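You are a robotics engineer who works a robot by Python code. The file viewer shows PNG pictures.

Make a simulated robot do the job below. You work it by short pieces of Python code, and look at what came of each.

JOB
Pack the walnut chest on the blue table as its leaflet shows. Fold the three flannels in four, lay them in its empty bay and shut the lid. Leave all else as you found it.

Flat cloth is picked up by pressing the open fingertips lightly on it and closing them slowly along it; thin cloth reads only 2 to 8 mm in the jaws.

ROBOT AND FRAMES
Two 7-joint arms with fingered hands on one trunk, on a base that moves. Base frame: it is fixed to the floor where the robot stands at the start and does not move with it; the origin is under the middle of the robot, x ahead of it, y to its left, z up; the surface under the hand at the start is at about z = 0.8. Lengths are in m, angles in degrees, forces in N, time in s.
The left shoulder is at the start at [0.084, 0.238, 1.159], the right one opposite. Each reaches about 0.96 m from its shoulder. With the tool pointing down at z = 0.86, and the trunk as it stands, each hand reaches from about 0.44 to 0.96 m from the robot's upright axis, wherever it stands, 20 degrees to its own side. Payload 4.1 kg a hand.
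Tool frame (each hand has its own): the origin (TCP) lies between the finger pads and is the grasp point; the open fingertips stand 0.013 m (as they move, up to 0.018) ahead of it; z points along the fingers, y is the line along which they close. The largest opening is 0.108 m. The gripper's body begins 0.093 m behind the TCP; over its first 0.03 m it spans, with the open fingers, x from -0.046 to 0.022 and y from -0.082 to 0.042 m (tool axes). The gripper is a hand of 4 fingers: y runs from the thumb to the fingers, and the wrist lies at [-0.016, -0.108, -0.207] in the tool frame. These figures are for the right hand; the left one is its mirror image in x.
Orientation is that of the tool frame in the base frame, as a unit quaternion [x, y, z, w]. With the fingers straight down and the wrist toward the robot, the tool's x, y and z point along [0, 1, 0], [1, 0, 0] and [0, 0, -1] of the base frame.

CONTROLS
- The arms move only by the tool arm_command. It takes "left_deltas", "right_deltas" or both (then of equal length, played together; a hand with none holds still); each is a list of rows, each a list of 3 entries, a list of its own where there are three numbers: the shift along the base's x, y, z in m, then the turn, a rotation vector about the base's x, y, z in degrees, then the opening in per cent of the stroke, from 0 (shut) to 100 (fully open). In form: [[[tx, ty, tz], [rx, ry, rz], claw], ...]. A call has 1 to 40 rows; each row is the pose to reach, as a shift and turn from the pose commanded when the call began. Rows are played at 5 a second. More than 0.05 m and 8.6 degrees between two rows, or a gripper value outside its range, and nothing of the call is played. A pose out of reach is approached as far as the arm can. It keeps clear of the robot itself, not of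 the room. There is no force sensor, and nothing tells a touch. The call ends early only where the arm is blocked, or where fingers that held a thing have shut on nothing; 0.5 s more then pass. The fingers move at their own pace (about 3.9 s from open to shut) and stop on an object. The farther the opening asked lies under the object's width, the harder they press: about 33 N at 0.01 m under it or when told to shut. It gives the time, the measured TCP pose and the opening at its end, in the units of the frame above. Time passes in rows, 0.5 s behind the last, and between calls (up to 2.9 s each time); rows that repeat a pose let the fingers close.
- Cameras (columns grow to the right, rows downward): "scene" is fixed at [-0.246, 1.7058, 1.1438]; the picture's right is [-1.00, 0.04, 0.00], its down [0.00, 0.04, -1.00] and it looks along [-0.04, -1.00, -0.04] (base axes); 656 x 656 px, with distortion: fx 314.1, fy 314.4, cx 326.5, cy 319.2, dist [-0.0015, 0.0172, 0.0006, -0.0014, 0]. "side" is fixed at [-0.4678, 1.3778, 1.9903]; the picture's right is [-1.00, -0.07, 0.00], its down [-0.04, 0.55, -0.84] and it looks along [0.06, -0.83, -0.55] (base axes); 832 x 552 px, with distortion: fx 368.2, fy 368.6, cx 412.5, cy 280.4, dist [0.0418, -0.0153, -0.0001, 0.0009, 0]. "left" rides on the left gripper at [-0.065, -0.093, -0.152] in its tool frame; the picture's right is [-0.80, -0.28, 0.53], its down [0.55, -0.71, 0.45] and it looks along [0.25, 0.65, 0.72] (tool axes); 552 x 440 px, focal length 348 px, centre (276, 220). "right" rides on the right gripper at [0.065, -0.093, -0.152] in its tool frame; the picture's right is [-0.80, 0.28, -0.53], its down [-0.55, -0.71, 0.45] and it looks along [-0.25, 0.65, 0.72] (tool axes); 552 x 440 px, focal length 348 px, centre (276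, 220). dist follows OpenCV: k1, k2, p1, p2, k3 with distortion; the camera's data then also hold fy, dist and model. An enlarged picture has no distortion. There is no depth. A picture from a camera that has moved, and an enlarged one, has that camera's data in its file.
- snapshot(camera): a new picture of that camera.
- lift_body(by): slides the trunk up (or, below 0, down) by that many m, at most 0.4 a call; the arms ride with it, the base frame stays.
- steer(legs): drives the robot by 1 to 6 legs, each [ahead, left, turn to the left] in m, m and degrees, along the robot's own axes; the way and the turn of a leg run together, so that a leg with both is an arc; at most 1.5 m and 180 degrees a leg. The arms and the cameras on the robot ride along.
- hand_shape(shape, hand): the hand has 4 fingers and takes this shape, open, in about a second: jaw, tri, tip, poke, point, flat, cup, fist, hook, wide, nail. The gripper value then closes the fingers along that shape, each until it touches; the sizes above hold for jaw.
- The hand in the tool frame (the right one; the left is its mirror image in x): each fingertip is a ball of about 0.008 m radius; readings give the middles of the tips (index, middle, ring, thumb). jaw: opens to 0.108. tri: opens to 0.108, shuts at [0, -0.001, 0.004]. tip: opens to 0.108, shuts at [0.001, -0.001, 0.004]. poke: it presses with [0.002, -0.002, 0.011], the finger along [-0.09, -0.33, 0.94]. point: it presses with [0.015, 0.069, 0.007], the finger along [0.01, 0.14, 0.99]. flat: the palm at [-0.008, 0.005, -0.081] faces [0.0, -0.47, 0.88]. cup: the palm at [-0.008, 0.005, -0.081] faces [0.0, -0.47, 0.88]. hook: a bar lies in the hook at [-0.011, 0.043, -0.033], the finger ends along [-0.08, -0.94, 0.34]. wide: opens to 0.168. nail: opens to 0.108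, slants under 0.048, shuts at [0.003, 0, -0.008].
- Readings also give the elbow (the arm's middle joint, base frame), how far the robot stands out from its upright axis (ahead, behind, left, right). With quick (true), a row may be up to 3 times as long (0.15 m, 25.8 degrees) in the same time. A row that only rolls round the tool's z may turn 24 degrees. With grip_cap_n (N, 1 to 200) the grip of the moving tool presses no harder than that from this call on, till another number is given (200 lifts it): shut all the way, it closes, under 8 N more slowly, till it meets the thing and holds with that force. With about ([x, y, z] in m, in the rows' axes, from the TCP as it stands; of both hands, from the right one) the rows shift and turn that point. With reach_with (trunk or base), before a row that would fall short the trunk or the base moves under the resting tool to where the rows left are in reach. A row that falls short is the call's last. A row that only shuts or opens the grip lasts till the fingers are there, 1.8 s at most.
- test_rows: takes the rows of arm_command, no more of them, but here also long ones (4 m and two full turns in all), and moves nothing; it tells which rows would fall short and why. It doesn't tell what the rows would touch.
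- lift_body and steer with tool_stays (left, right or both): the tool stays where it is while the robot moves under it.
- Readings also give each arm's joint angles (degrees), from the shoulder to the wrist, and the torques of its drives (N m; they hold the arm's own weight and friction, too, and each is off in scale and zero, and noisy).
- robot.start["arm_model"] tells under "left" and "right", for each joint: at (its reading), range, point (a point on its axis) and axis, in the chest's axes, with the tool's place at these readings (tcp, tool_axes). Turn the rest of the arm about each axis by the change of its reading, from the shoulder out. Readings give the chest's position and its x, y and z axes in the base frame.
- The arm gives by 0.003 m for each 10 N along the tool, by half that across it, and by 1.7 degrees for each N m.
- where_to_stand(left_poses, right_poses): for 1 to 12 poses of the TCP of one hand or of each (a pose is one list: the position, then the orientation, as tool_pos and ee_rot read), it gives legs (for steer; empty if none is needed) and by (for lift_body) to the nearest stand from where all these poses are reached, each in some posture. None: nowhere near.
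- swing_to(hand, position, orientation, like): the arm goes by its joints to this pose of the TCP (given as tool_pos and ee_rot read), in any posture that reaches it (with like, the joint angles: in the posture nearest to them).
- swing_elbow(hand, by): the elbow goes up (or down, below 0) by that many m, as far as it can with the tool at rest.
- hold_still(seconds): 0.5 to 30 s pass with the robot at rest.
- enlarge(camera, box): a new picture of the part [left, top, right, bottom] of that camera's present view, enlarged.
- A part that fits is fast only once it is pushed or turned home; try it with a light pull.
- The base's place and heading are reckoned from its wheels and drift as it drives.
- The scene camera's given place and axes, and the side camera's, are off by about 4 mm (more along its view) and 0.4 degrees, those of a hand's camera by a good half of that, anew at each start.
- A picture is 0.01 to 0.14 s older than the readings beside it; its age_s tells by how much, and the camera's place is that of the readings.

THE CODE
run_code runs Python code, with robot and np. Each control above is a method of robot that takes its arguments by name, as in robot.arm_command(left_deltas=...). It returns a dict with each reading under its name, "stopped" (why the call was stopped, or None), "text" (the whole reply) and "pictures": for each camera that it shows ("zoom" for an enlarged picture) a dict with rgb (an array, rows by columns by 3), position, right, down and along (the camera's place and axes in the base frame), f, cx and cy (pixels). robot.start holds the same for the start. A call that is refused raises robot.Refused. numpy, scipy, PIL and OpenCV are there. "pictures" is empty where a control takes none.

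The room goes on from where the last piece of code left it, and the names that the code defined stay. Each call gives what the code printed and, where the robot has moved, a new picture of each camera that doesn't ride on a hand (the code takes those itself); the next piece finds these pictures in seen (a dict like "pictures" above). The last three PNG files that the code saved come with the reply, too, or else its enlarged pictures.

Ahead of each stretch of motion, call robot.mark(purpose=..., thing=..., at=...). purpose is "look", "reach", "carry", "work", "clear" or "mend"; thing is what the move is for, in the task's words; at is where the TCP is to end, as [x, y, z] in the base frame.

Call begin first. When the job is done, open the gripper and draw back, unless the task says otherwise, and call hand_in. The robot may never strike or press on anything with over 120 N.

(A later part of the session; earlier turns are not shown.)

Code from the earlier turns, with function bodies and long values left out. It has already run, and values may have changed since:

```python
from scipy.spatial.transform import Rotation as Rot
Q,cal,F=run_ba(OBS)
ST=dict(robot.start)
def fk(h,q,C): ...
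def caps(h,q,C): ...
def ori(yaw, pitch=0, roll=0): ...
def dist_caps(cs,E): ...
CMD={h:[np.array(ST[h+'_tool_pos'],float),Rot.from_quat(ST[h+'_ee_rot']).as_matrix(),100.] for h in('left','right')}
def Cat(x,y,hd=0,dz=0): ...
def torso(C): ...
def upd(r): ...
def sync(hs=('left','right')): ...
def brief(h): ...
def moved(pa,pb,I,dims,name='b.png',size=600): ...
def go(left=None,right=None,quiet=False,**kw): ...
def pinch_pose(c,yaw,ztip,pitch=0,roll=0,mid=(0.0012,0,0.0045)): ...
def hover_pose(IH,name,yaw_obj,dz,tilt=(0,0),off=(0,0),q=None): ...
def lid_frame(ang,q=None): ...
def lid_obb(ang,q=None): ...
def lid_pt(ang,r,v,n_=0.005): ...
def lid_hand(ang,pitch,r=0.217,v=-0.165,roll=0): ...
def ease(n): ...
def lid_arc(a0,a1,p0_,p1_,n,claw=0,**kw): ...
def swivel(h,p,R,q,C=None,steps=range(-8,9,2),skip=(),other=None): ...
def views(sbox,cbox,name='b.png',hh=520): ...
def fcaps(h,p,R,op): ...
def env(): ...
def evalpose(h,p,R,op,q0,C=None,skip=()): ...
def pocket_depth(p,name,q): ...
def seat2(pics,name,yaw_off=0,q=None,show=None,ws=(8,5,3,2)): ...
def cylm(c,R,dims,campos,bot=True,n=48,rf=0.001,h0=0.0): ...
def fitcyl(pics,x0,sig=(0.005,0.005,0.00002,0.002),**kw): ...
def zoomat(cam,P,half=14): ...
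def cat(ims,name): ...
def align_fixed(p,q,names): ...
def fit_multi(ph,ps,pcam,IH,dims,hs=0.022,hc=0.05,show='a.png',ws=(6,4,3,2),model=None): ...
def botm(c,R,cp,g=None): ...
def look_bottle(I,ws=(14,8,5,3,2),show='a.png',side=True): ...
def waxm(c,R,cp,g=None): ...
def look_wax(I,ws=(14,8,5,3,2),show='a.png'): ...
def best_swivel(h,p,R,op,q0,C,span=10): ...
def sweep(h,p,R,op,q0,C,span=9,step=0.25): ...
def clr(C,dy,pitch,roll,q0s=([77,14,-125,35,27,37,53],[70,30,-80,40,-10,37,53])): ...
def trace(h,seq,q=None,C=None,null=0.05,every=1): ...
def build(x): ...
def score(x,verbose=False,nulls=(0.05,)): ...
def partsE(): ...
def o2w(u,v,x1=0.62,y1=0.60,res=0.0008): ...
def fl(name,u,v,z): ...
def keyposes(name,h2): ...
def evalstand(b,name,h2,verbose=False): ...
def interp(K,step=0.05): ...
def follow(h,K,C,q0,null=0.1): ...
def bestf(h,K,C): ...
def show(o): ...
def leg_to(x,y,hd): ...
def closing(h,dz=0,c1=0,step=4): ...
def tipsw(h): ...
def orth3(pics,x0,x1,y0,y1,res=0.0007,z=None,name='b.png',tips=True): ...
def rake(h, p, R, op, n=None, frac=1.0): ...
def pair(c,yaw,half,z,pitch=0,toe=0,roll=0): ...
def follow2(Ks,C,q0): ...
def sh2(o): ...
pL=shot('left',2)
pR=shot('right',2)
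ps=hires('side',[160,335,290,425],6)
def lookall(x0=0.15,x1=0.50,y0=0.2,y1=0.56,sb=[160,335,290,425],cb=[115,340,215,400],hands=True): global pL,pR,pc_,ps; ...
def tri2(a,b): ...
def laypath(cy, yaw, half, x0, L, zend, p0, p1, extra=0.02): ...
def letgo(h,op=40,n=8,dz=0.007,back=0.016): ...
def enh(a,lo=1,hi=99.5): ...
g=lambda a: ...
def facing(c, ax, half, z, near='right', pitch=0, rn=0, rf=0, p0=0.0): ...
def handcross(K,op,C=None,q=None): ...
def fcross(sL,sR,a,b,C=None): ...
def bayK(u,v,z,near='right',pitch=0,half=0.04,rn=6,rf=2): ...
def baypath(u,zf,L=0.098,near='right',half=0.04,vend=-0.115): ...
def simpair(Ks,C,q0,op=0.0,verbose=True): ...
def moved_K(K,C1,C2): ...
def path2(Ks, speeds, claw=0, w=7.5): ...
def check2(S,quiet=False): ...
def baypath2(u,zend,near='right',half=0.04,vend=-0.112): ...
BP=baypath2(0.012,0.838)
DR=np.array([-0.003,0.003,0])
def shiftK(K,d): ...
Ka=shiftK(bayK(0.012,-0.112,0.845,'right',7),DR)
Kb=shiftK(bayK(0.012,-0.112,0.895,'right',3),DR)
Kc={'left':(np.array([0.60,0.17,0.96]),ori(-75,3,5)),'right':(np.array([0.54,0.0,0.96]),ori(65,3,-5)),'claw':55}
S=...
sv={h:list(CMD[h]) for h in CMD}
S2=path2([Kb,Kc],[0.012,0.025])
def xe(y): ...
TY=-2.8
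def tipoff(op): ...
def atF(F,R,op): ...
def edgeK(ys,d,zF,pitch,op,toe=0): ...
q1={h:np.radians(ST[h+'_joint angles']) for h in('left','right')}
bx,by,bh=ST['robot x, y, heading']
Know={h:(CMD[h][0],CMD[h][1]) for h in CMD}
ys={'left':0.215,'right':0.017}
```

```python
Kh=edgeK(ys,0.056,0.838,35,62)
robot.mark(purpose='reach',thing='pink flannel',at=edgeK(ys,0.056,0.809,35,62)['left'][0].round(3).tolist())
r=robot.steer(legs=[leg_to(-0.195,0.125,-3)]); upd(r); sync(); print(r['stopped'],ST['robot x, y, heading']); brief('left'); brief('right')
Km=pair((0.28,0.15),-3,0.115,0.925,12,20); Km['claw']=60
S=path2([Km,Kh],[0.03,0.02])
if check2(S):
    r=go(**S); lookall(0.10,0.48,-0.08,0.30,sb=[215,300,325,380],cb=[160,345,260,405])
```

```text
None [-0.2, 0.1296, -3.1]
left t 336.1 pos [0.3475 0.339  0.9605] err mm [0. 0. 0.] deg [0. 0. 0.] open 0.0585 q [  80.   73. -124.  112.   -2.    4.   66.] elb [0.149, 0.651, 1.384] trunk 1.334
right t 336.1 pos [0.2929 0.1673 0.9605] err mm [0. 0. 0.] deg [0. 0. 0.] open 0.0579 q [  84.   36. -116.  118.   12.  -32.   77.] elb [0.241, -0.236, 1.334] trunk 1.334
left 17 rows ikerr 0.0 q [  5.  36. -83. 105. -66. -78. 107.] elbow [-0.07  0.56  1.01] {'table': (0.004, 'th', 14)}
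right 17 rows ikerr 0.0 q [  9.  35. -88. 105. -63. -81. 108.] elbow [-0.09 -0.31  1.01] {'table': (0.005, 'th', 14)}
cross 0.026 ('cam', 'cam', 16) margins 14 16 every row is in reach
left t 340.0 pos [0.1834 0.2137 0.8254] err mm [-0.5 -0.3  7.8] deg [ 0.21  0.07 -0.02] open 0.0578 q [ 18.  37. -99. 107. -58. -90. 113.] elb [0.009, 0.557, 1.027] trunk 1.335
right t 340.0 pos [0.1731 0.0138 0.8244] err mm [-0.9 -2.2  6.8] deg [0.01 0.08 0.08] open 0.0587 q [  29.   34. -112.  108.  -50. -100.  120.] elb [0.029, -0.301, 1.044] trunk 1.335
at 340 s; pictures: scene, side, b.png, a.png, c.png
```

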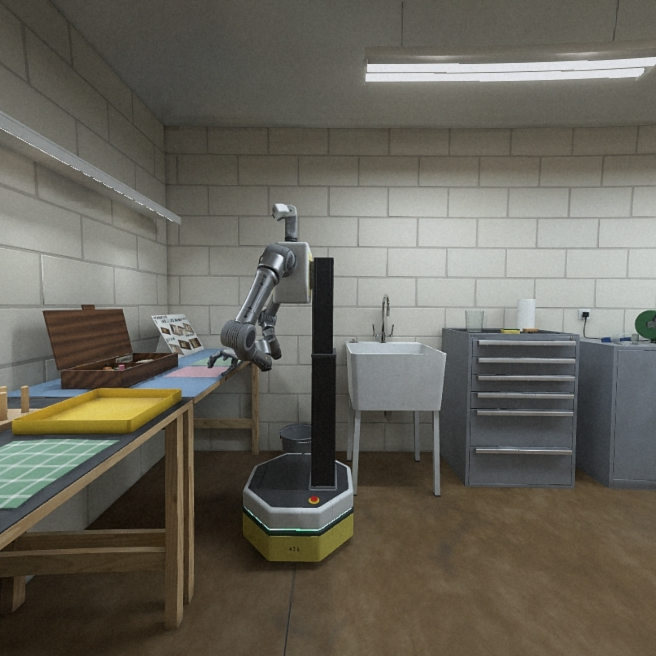

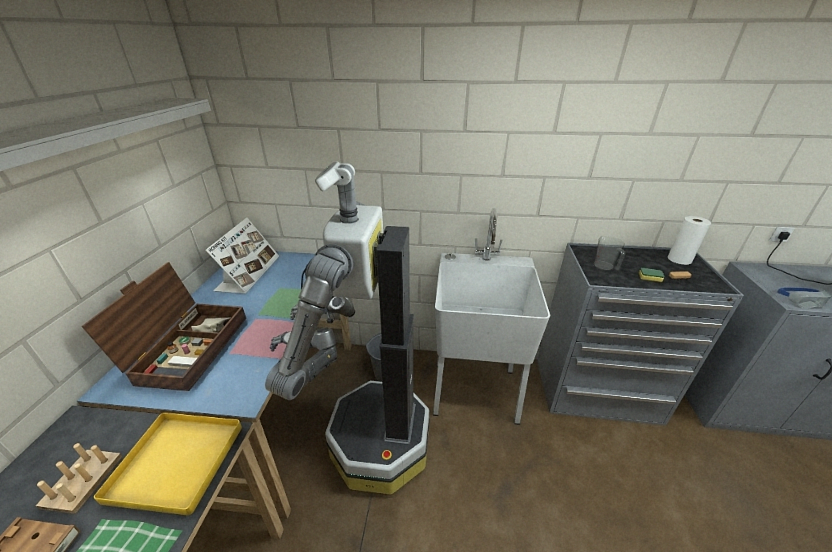

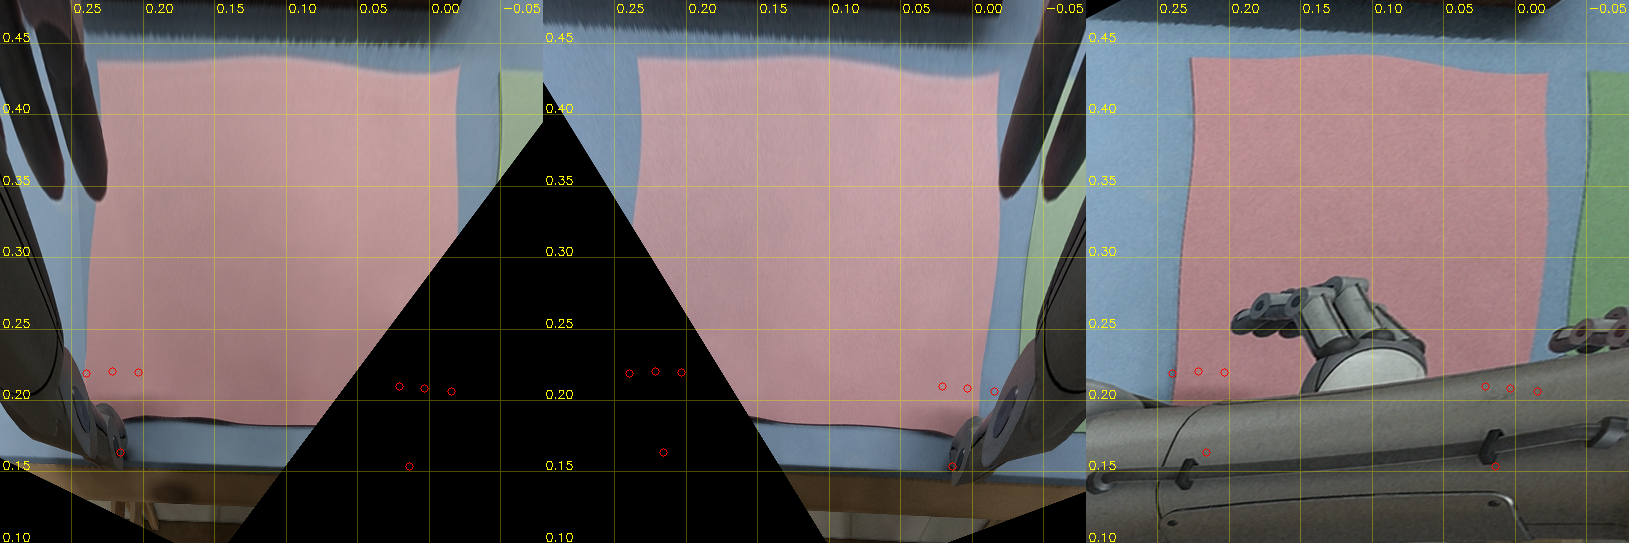

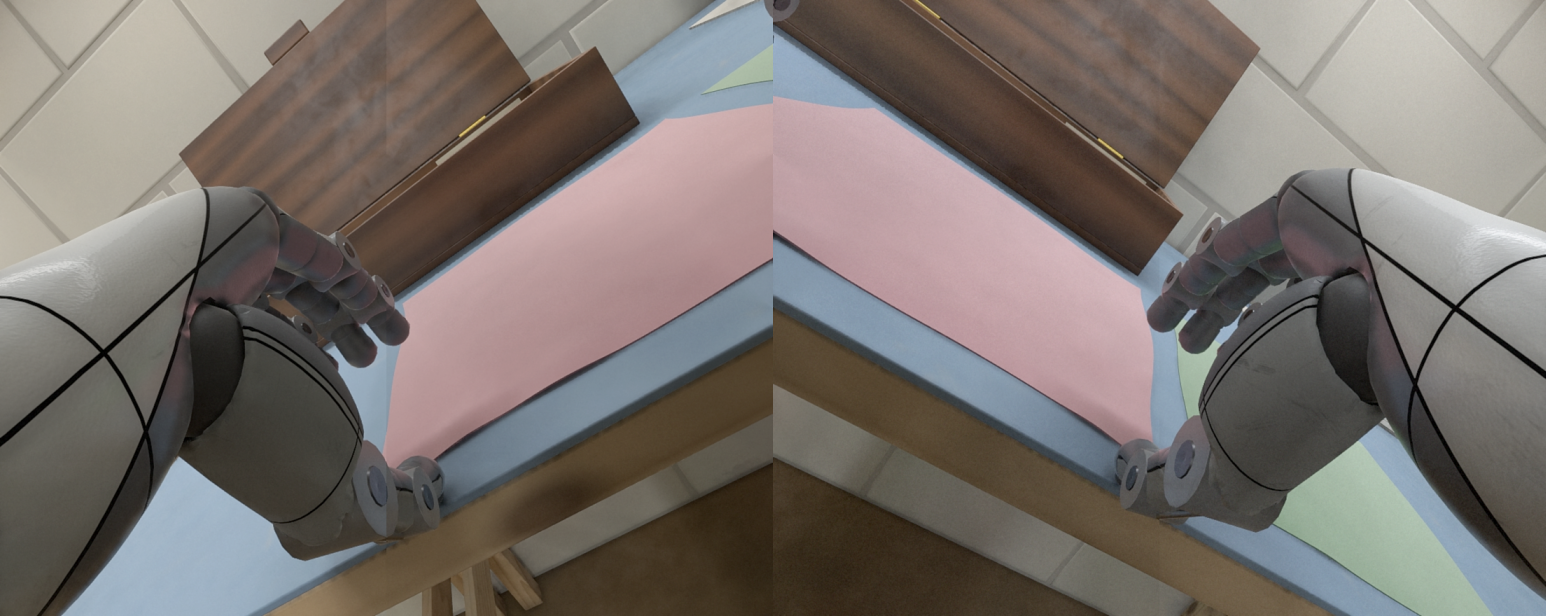

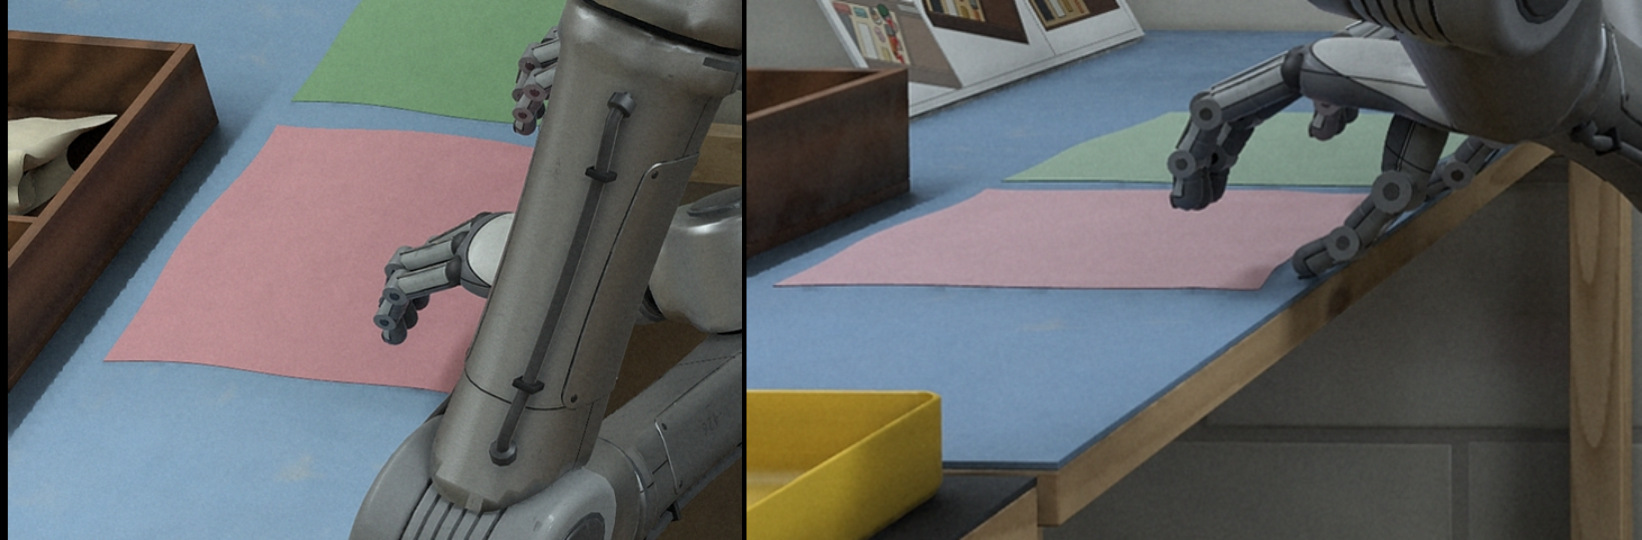

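```python
DR=np.array([-0.005,0.002,0])
def edgeK(ys,d,zF,pitch,op,toe=0):
    o={}
    for h,y in ys.items():
        R=ori(TY+(-toe if h=='left' else toe),pitch); F=np.array([xe(y)+d,y-d*0.049,zF])+DR; o[h]=(atF(F,R,op),R)
    o['claw']=op; return o
ys={'left':0.214,'right':0.018}
robot.mark(purpose='mend',thing='pink flannel',at=edgeK(ys,0.054,0.809,35,72)['left'][0].round(3).tolist())
Ka=edgeK(ys,0.054,0.856,35,66); Kb=edgeK(ys,0.053,0.856,35,72); Kc=edgeK(ys,0.054,0.818,35,72); Kd=edgeK(ys,0.054,0.8095,35,72)
S=path2([Ka,Kb,Kc,Kd],[0.007,0.003,0.012,0.004]); print([k['left'][0].round(3) for k in(Ka,Kb,Kc,Kd)])
check2(S)
r=go(**S); print(tipsw('left').round(4)); print(tipsw('right').round(4)); lookall(0.10,0.48,-0.08,0.30,sb=[215,300,325,380],cb=[190,350,260,395])
```

```text
[array([0.175, 0.215, 0.834]), array([0.171, 0.215, 0.833]), array([0.172, 0.215, 0.795]), array([0.172, 0.215, 0.786])]
left 12 rows ikerr 0.0 q [  0.  34. -79.  99. -70. -72. 111.] elbow [-0.1   0.55  1.  ] {'table': (0.001, 'fi', 11)}
right 12 rows ikerr 0.0 q [  3.  32. -82.  98. -69. -74. 110.] elbow [-0.13 -0.29  0.99] {'table': (0.001, 'fi', 11)}
cross 0.024 ('cam', 'cam', 11) margins 28 19 every row is in reach
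left t 343.7 pos [0.1728 0.2145 0.786 ] err mm [ 0.4 -0.8 -0.1] deg [ 0.16  0.18 -0.12] open 0.0785 q [  16.   35. -100.  100.  -60.  -89.  118.] elb [-0.003, 0.549, 1.017] trunk 1.334
right t 343.7 pos [0.1641 0.0191 0.7854] err mm [ 1.5 -0.2 -0.7] deg [0.06 0.18 0.18] open 0.0772 q [  24.   32. -110.  100.  -53.  -96.  122.] elb [0.002, -0.291, 1.023] trunk 1.334
[[0.2121 0.2034 0.8094]
 [0.2133 0.2222 0.8091]
 [0.2132 0.2401 0.8129]
 [0.1373 0.2215 0.758 ]]
[[ 0.2058  0.0262  0.8093]
 [ 0.2032  0.0075  0.8081]
 [ 0.2017 -0.0104  0.8116]
 [ 0.1279  0.0154  0.7562]]
at 344 s; pictures: scene, side, b.png, a.png, c.png
```

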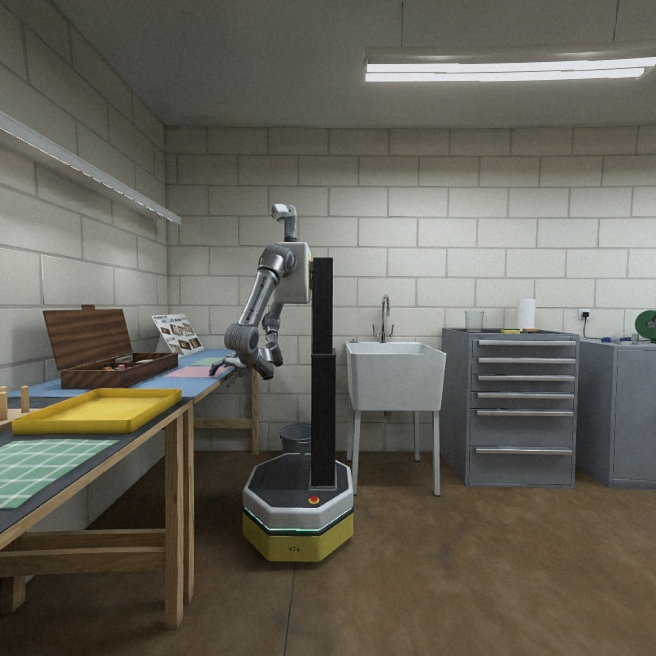

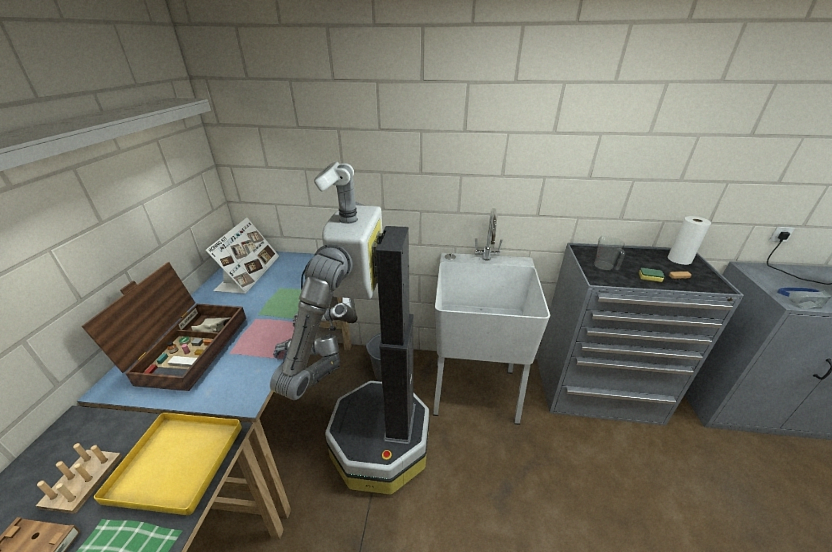

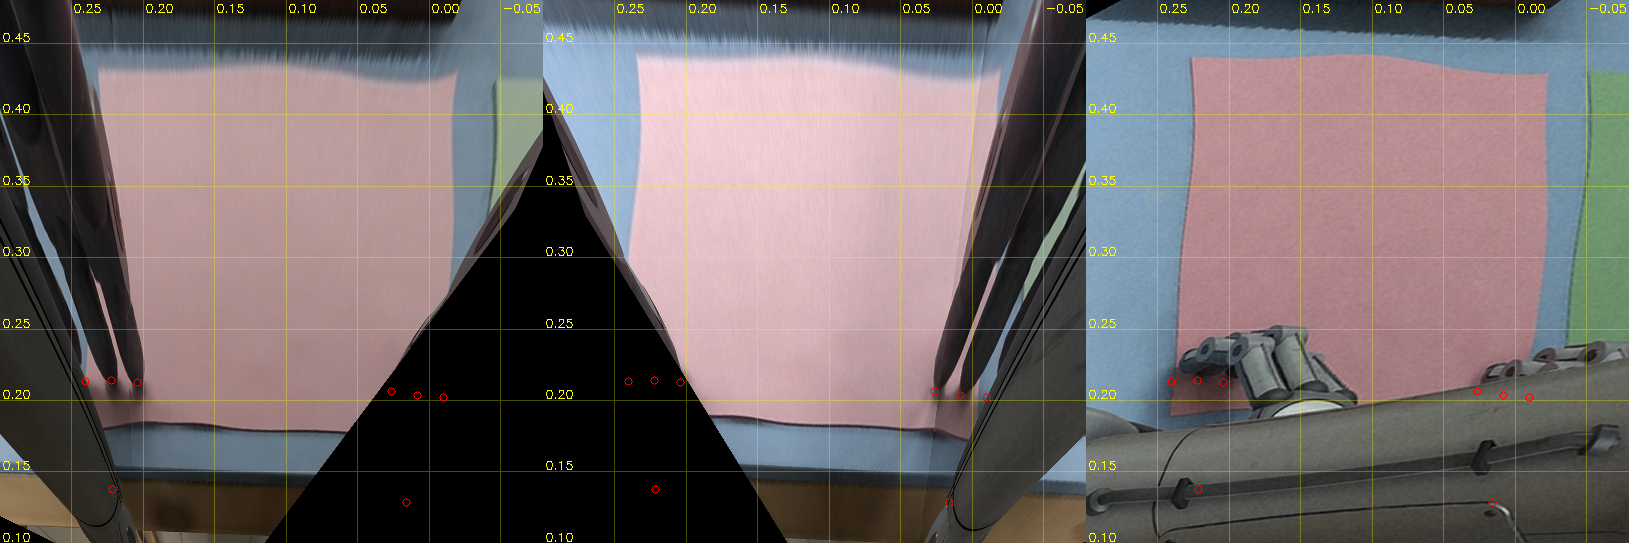

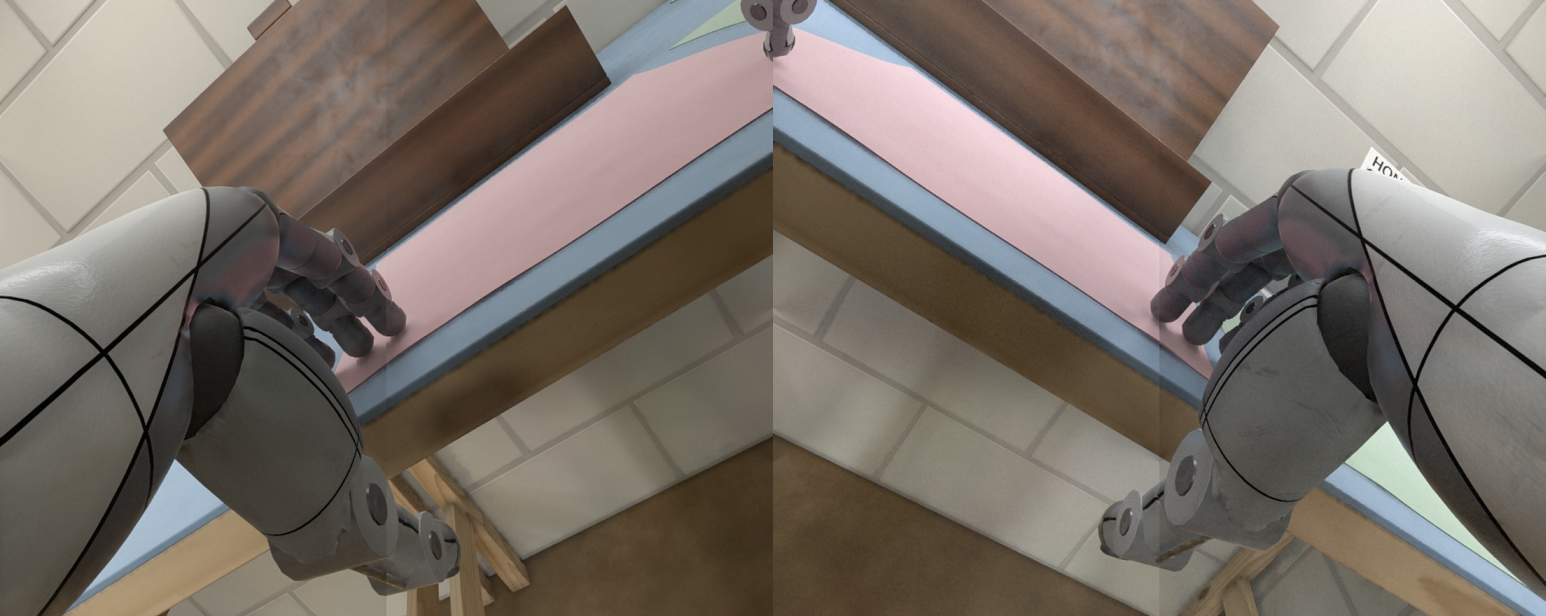

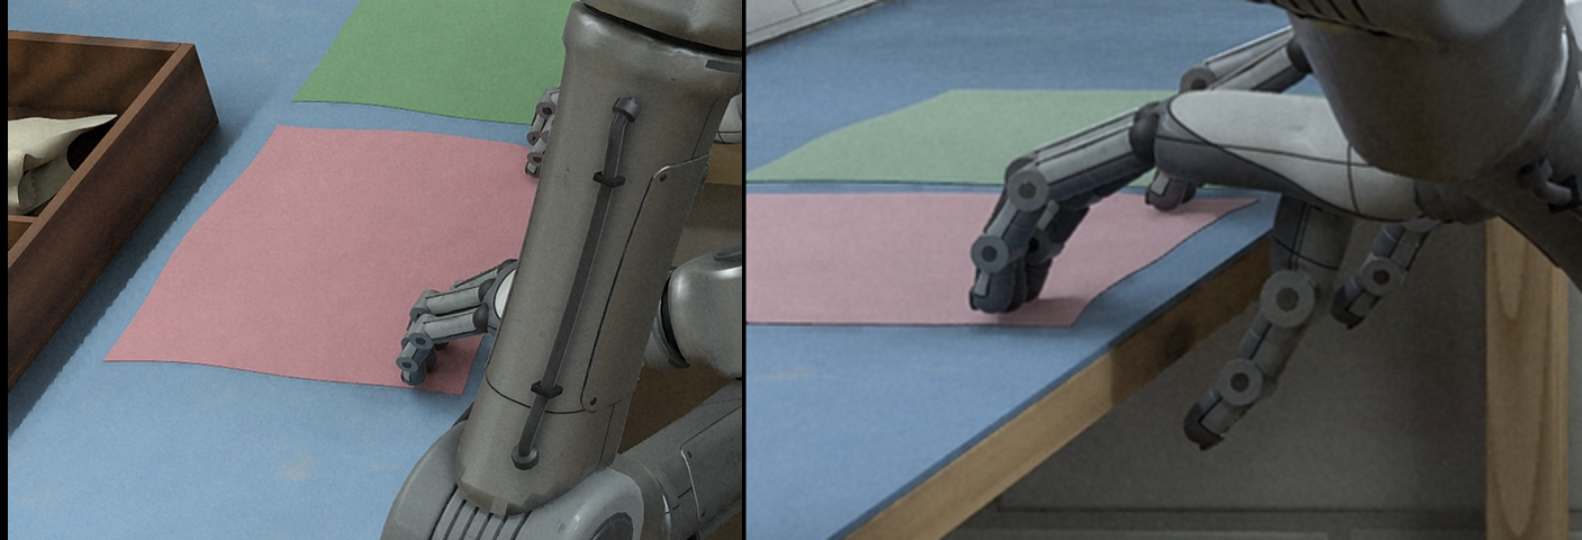

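```python
def seqK(Ks): return {h:[(k[h][0],k[h][1],k['claw']) for k in Ks] for h in('left','right') if h in Ks[0]}
Ks=[edgeK(ys,0.054,0.807,35,72)]+[edgeK(ys,0.054-0.048*s,0.807,35,72-31*(k+1)/10) for k,s in enumerate(np.array([.05,.14,.25,.37,.5,.63,.75,.86,.95,1]))]
robot.mark(purpose='work',thing='pink flannel',at=Ks[-1]['left'][0].round(3).tolist())
r=go(**seqK(Ks),grip_cap_n=14); print(tipsw('left').round(4)); print(tipsw('right').round(4)); lookall(0.08,0.46,-0.08,0.30,sb=[215,300,325,380],cb=[200,350,260,395])
```

```text
left t 346.4 pos [0.1391 0.2166 0.7934] err mm [ 1.  -0.4  0.2] deg [ 0.13 -0.   -0.05] open 0.0454 q [  14.   35. -102.  102.  -62.  -92.  117.] elb [-0.02, 0.552, 1.014] trunk 1.335
right t 346.4 pos [0.1295 0.0213 0.7933] err mm [1.2 0.3 0.1] deg [ 0.08 -0.15  0.11] open 0.0464 q [  21.   32. -110.  102.  -57.  -99.  120.] elb [-0.022, -0.292, 1.015] trunk 1.335
[[0.1662 0.2052 0.8078]
 [0.169  0.2246 0.8094]
 [0.1628 0.2428 0.8089]
 [0.1196 0.2194 0.7764]]
[[ 0.1587  0.0287  0.8086]
 [ 0.1586  0.0109  0.809 ]
 [ 0.1528 -0.007   0.8104]
 [ 0.1081  0.02    0.7753]]
at 347 s; pictures: scene, side, b.png, a.png, c.png
```

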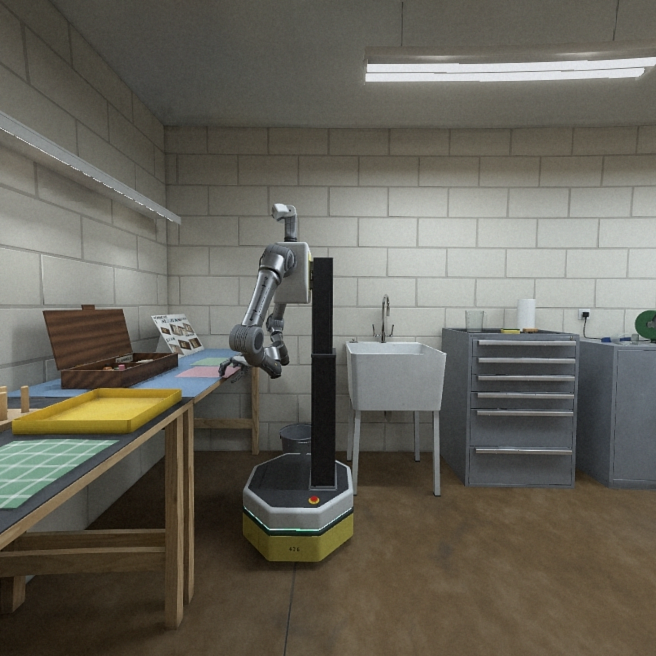

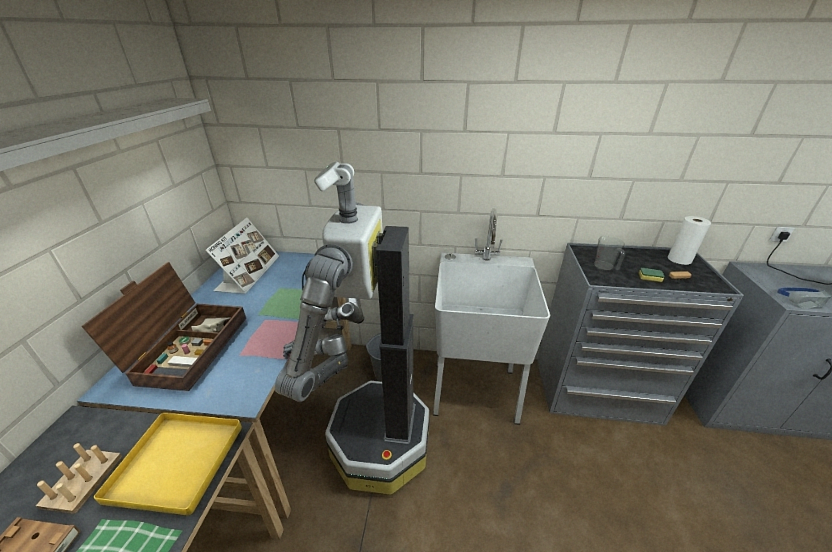

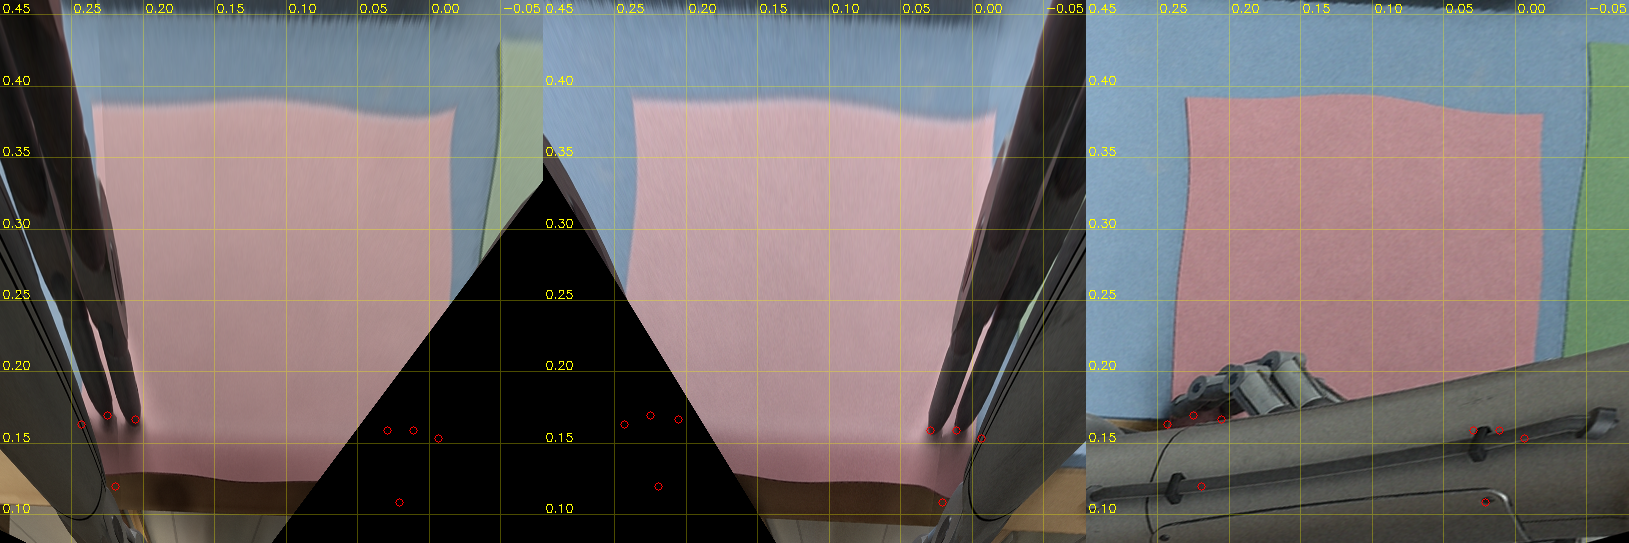

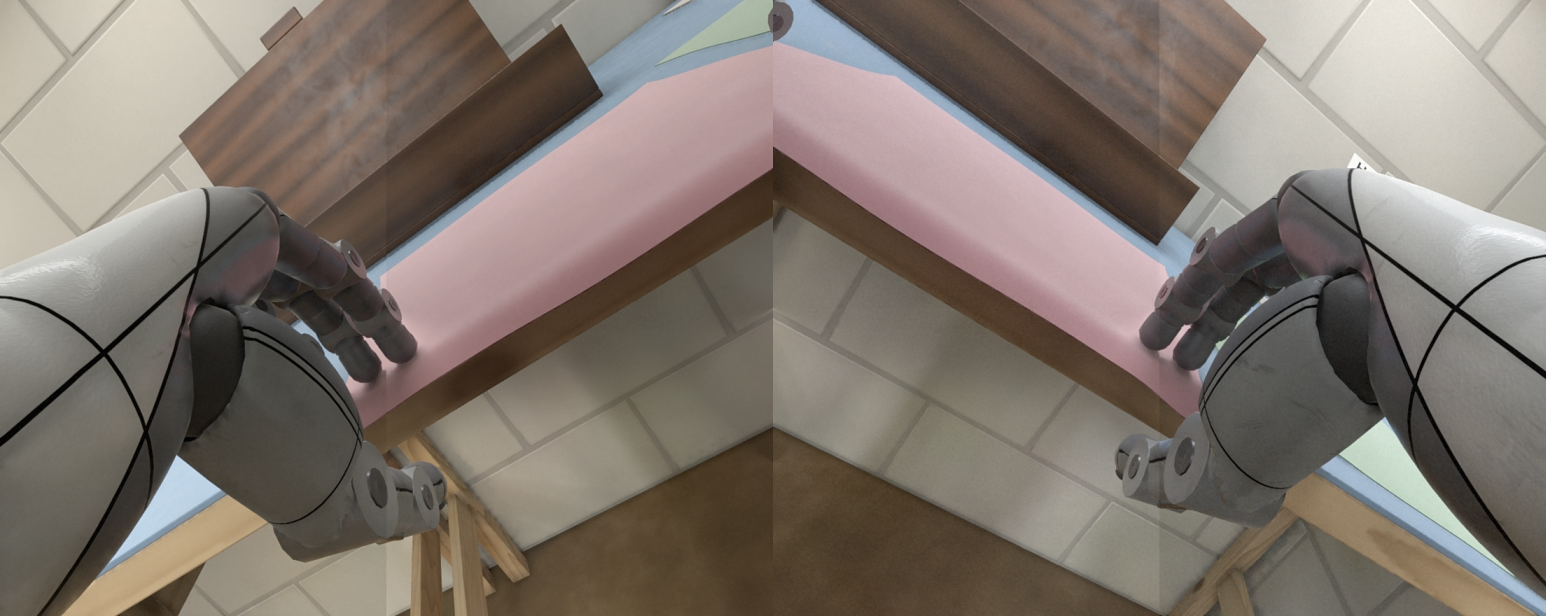

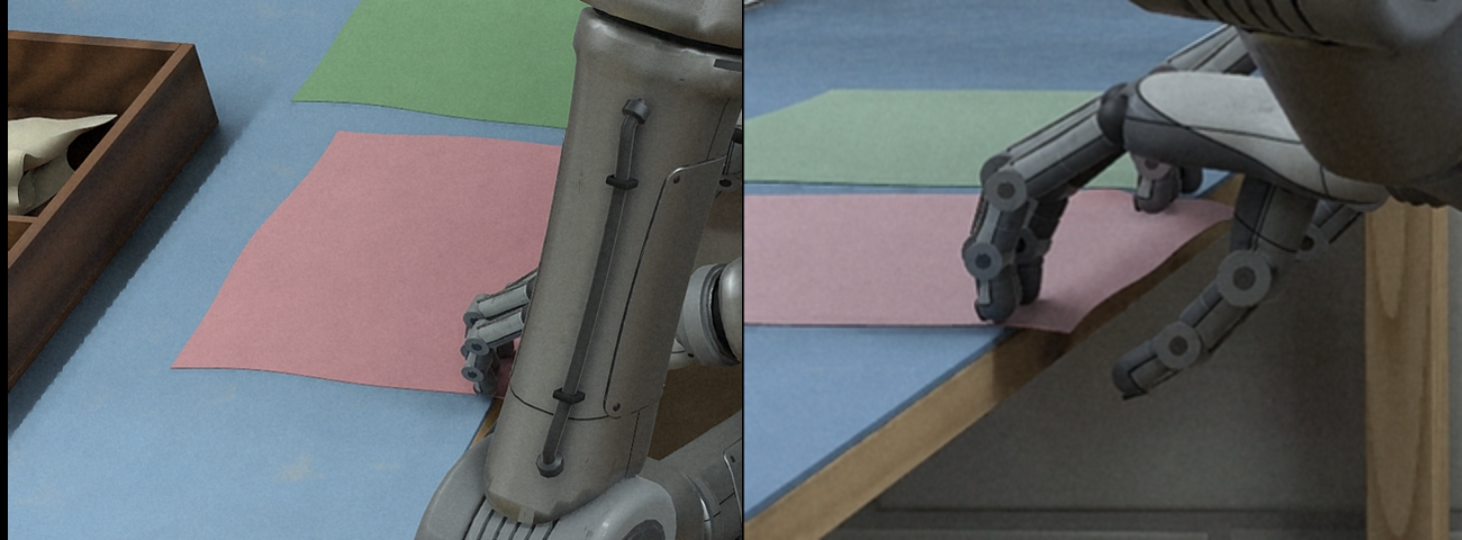

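```python
def edgeclose(ys,op0=41,d0=0.006,z0=0.8072,pitch=35,th=0.0):
    Ks=[]; ops=np.arange(op0-4,8,-4.0)
    for op in ops: Ks.append(edgeK(ys,d0+(0.001-d0)*(op0-op)/(op0-9),z0,pitch,op))
    for o_,d,z in((4,-0.001,z0+0.002),(0,-0.002,z0+0.005),(0,-0.002,z0+0.006),(0,-0.002,z0+0.006)):
        k=edgeK(ys,d,z,pitch,o_); k['claw']=0; Ks.append(k)
    return Ks
r=go(**seqK(edgeclose(ys))); print(tipsw('left').round(4)); print(tipsw('right').round(4)); lookall(0.08,0.46,-0.08,0.30,sb=[215,300,325,380],cb=[205,355,250,390])
```

```text
left t 349.6 pos [0.1494 0.2162 0.8117] err mm [ 1.2 -0.3 -0.4] deg [ 0.24  0.25 -0.1 ] open 0.0073 q [  14.   36. -100.  106.  -62.  -92.  114.] elb [-0.015, 0.557, 1.019] trunk 1.334
right t 349.6 pos [0.1397 0.0206 0.8116] err mm [ 1.3  0.1 -0.5] deg [0.06 0.02 0.19] open 0.0 q [  22.   33. -109.  105.  -56.  -99.  118.] elb [-0.016, -0.299, 1.021] trunk 1.334
[[0.1595 0.2068 0.8144]
 [0.1585 0.226  0.8149]
 [0.1557 0.2435 0.8157]
 [0.147  0.2142 0.8107]]
[[ 0.1463  0.0295  0.8112]
 [ 0.1469  0.0101  0.8087]
 [ 0.1384 -0.0065  0.8114]
 [ 0.1362  0.0217  0.8039]]
at 352 s; pictures: scene, side, b.png, a.png, c.png
```

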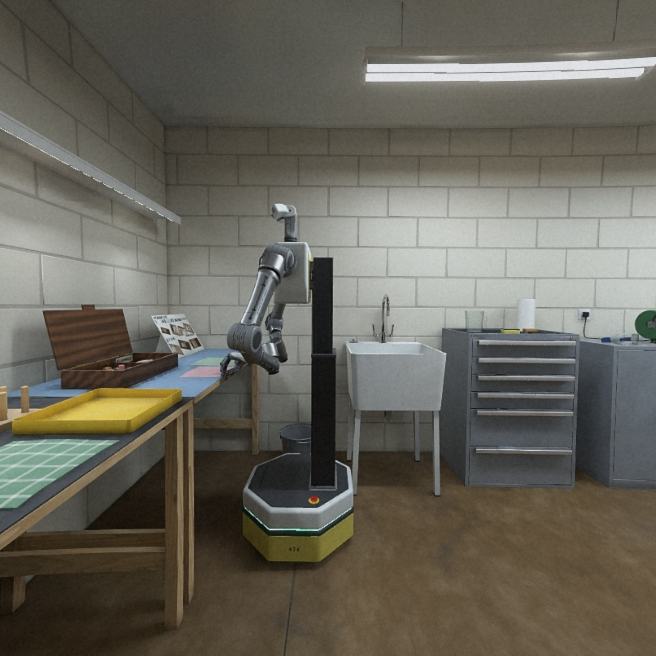

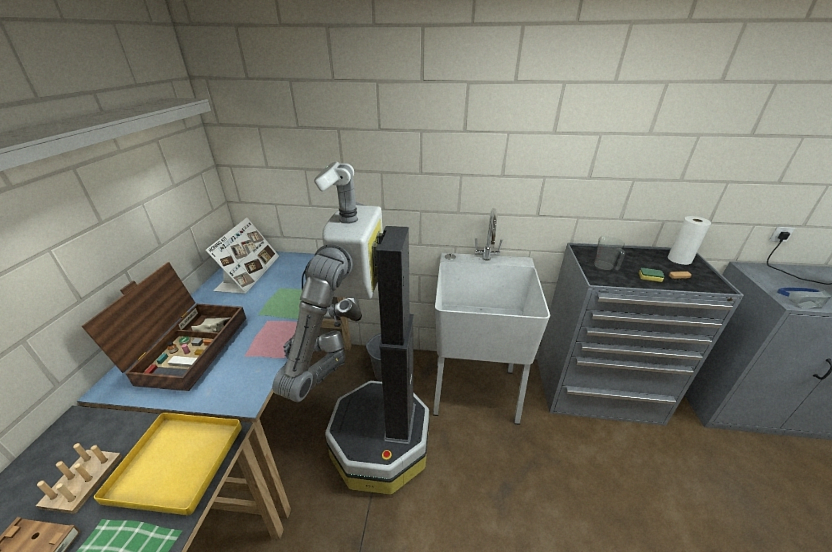

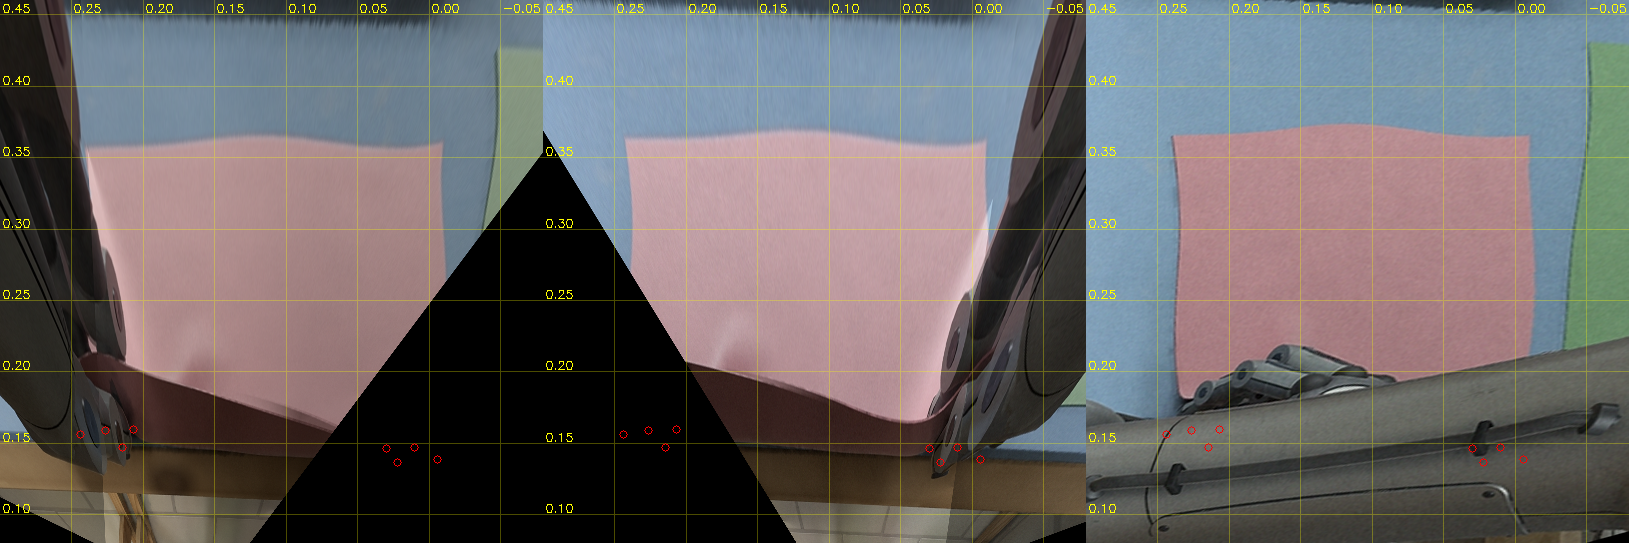

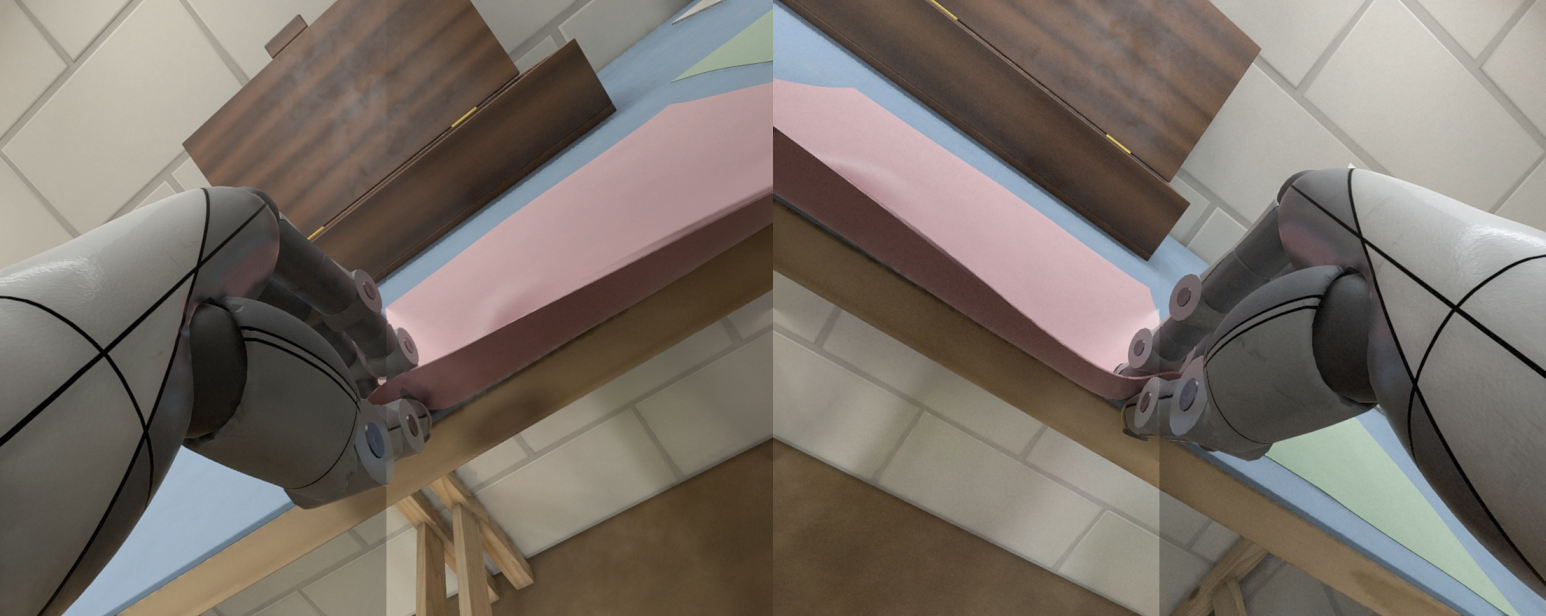

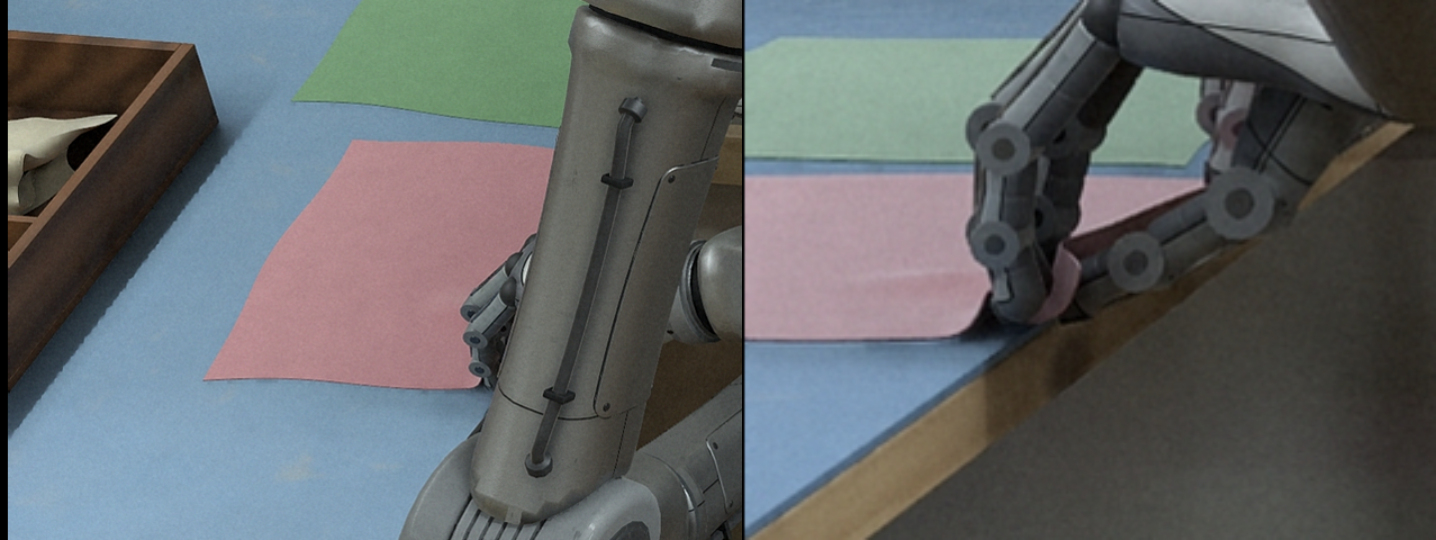

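```python
def overK(xs,z,pitch,yl=0.2165,yr=0.0205): return {'left':(np.array([xs[0],yl,z]),ori(-1,pitch)),'right':(np.array([xs[1],yr,z]),ori(-1,pitch))}
Ks=[overK((0.157,0.149),0.85,32),overK((0.20,0.195),0.884,22),overK((0.25,0.25),0.888,10),overK((0.30,0.303),0.864,0),overK((0.328,0.334),0.832,-6)]
S=path2(Ks,[0.011,0.013,0.013,0.013,0.010])
if check2(S):
    robot.mark(purpose='work',thing='pink flannel',at=Ks[-1]['left'][0].round(3).tolist())
    r=go(**S); lookall(0.12,0.46,-0.08,0.30,sb=[215,300,325,380],cb=[165,350,245,400])
```

```text
left 24 rows ikerr 0.0 q [ 19.  28. -54. 109.   4. -82.  65.] elbow [0.04 0.5  1.01] {'table': (0.014, 'fi', 0)}
right 24 rows ikerr 0.0 q [ 25.  26. -59. 105.   7. -81.  66.] elbow [ 0.03 -0.26  1.02] {'table': (0.015, 'fm', 0)}
cross 0.024 ('cam', 'cam', 11) margins 19 20 every row is in reach
left t 360.7 pos [0.3292 0.216  0.8308] err mm [ 1.2 -0.5 -1.2] deg [ 0.19  0.24 -0.15] open 0.0011 q [ 35.  39. -76. 112.  11. -78.  87.] elb [0.121, 0.548, 1.09] trunk 1.334
right t 360.7 pos [0.3352 0.0202 0.8307] err mm [ 1.2 -0.3 -1.3] deg [-0.05  0.    0.03] open 0.0 q [ 46.  38. -86. 109.  15. -74.  93.] elb [0.128, -0.304, 1.126] trunk 1.334
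at 363 s; pictures: scene, side, b.png, a.png, c.png
```

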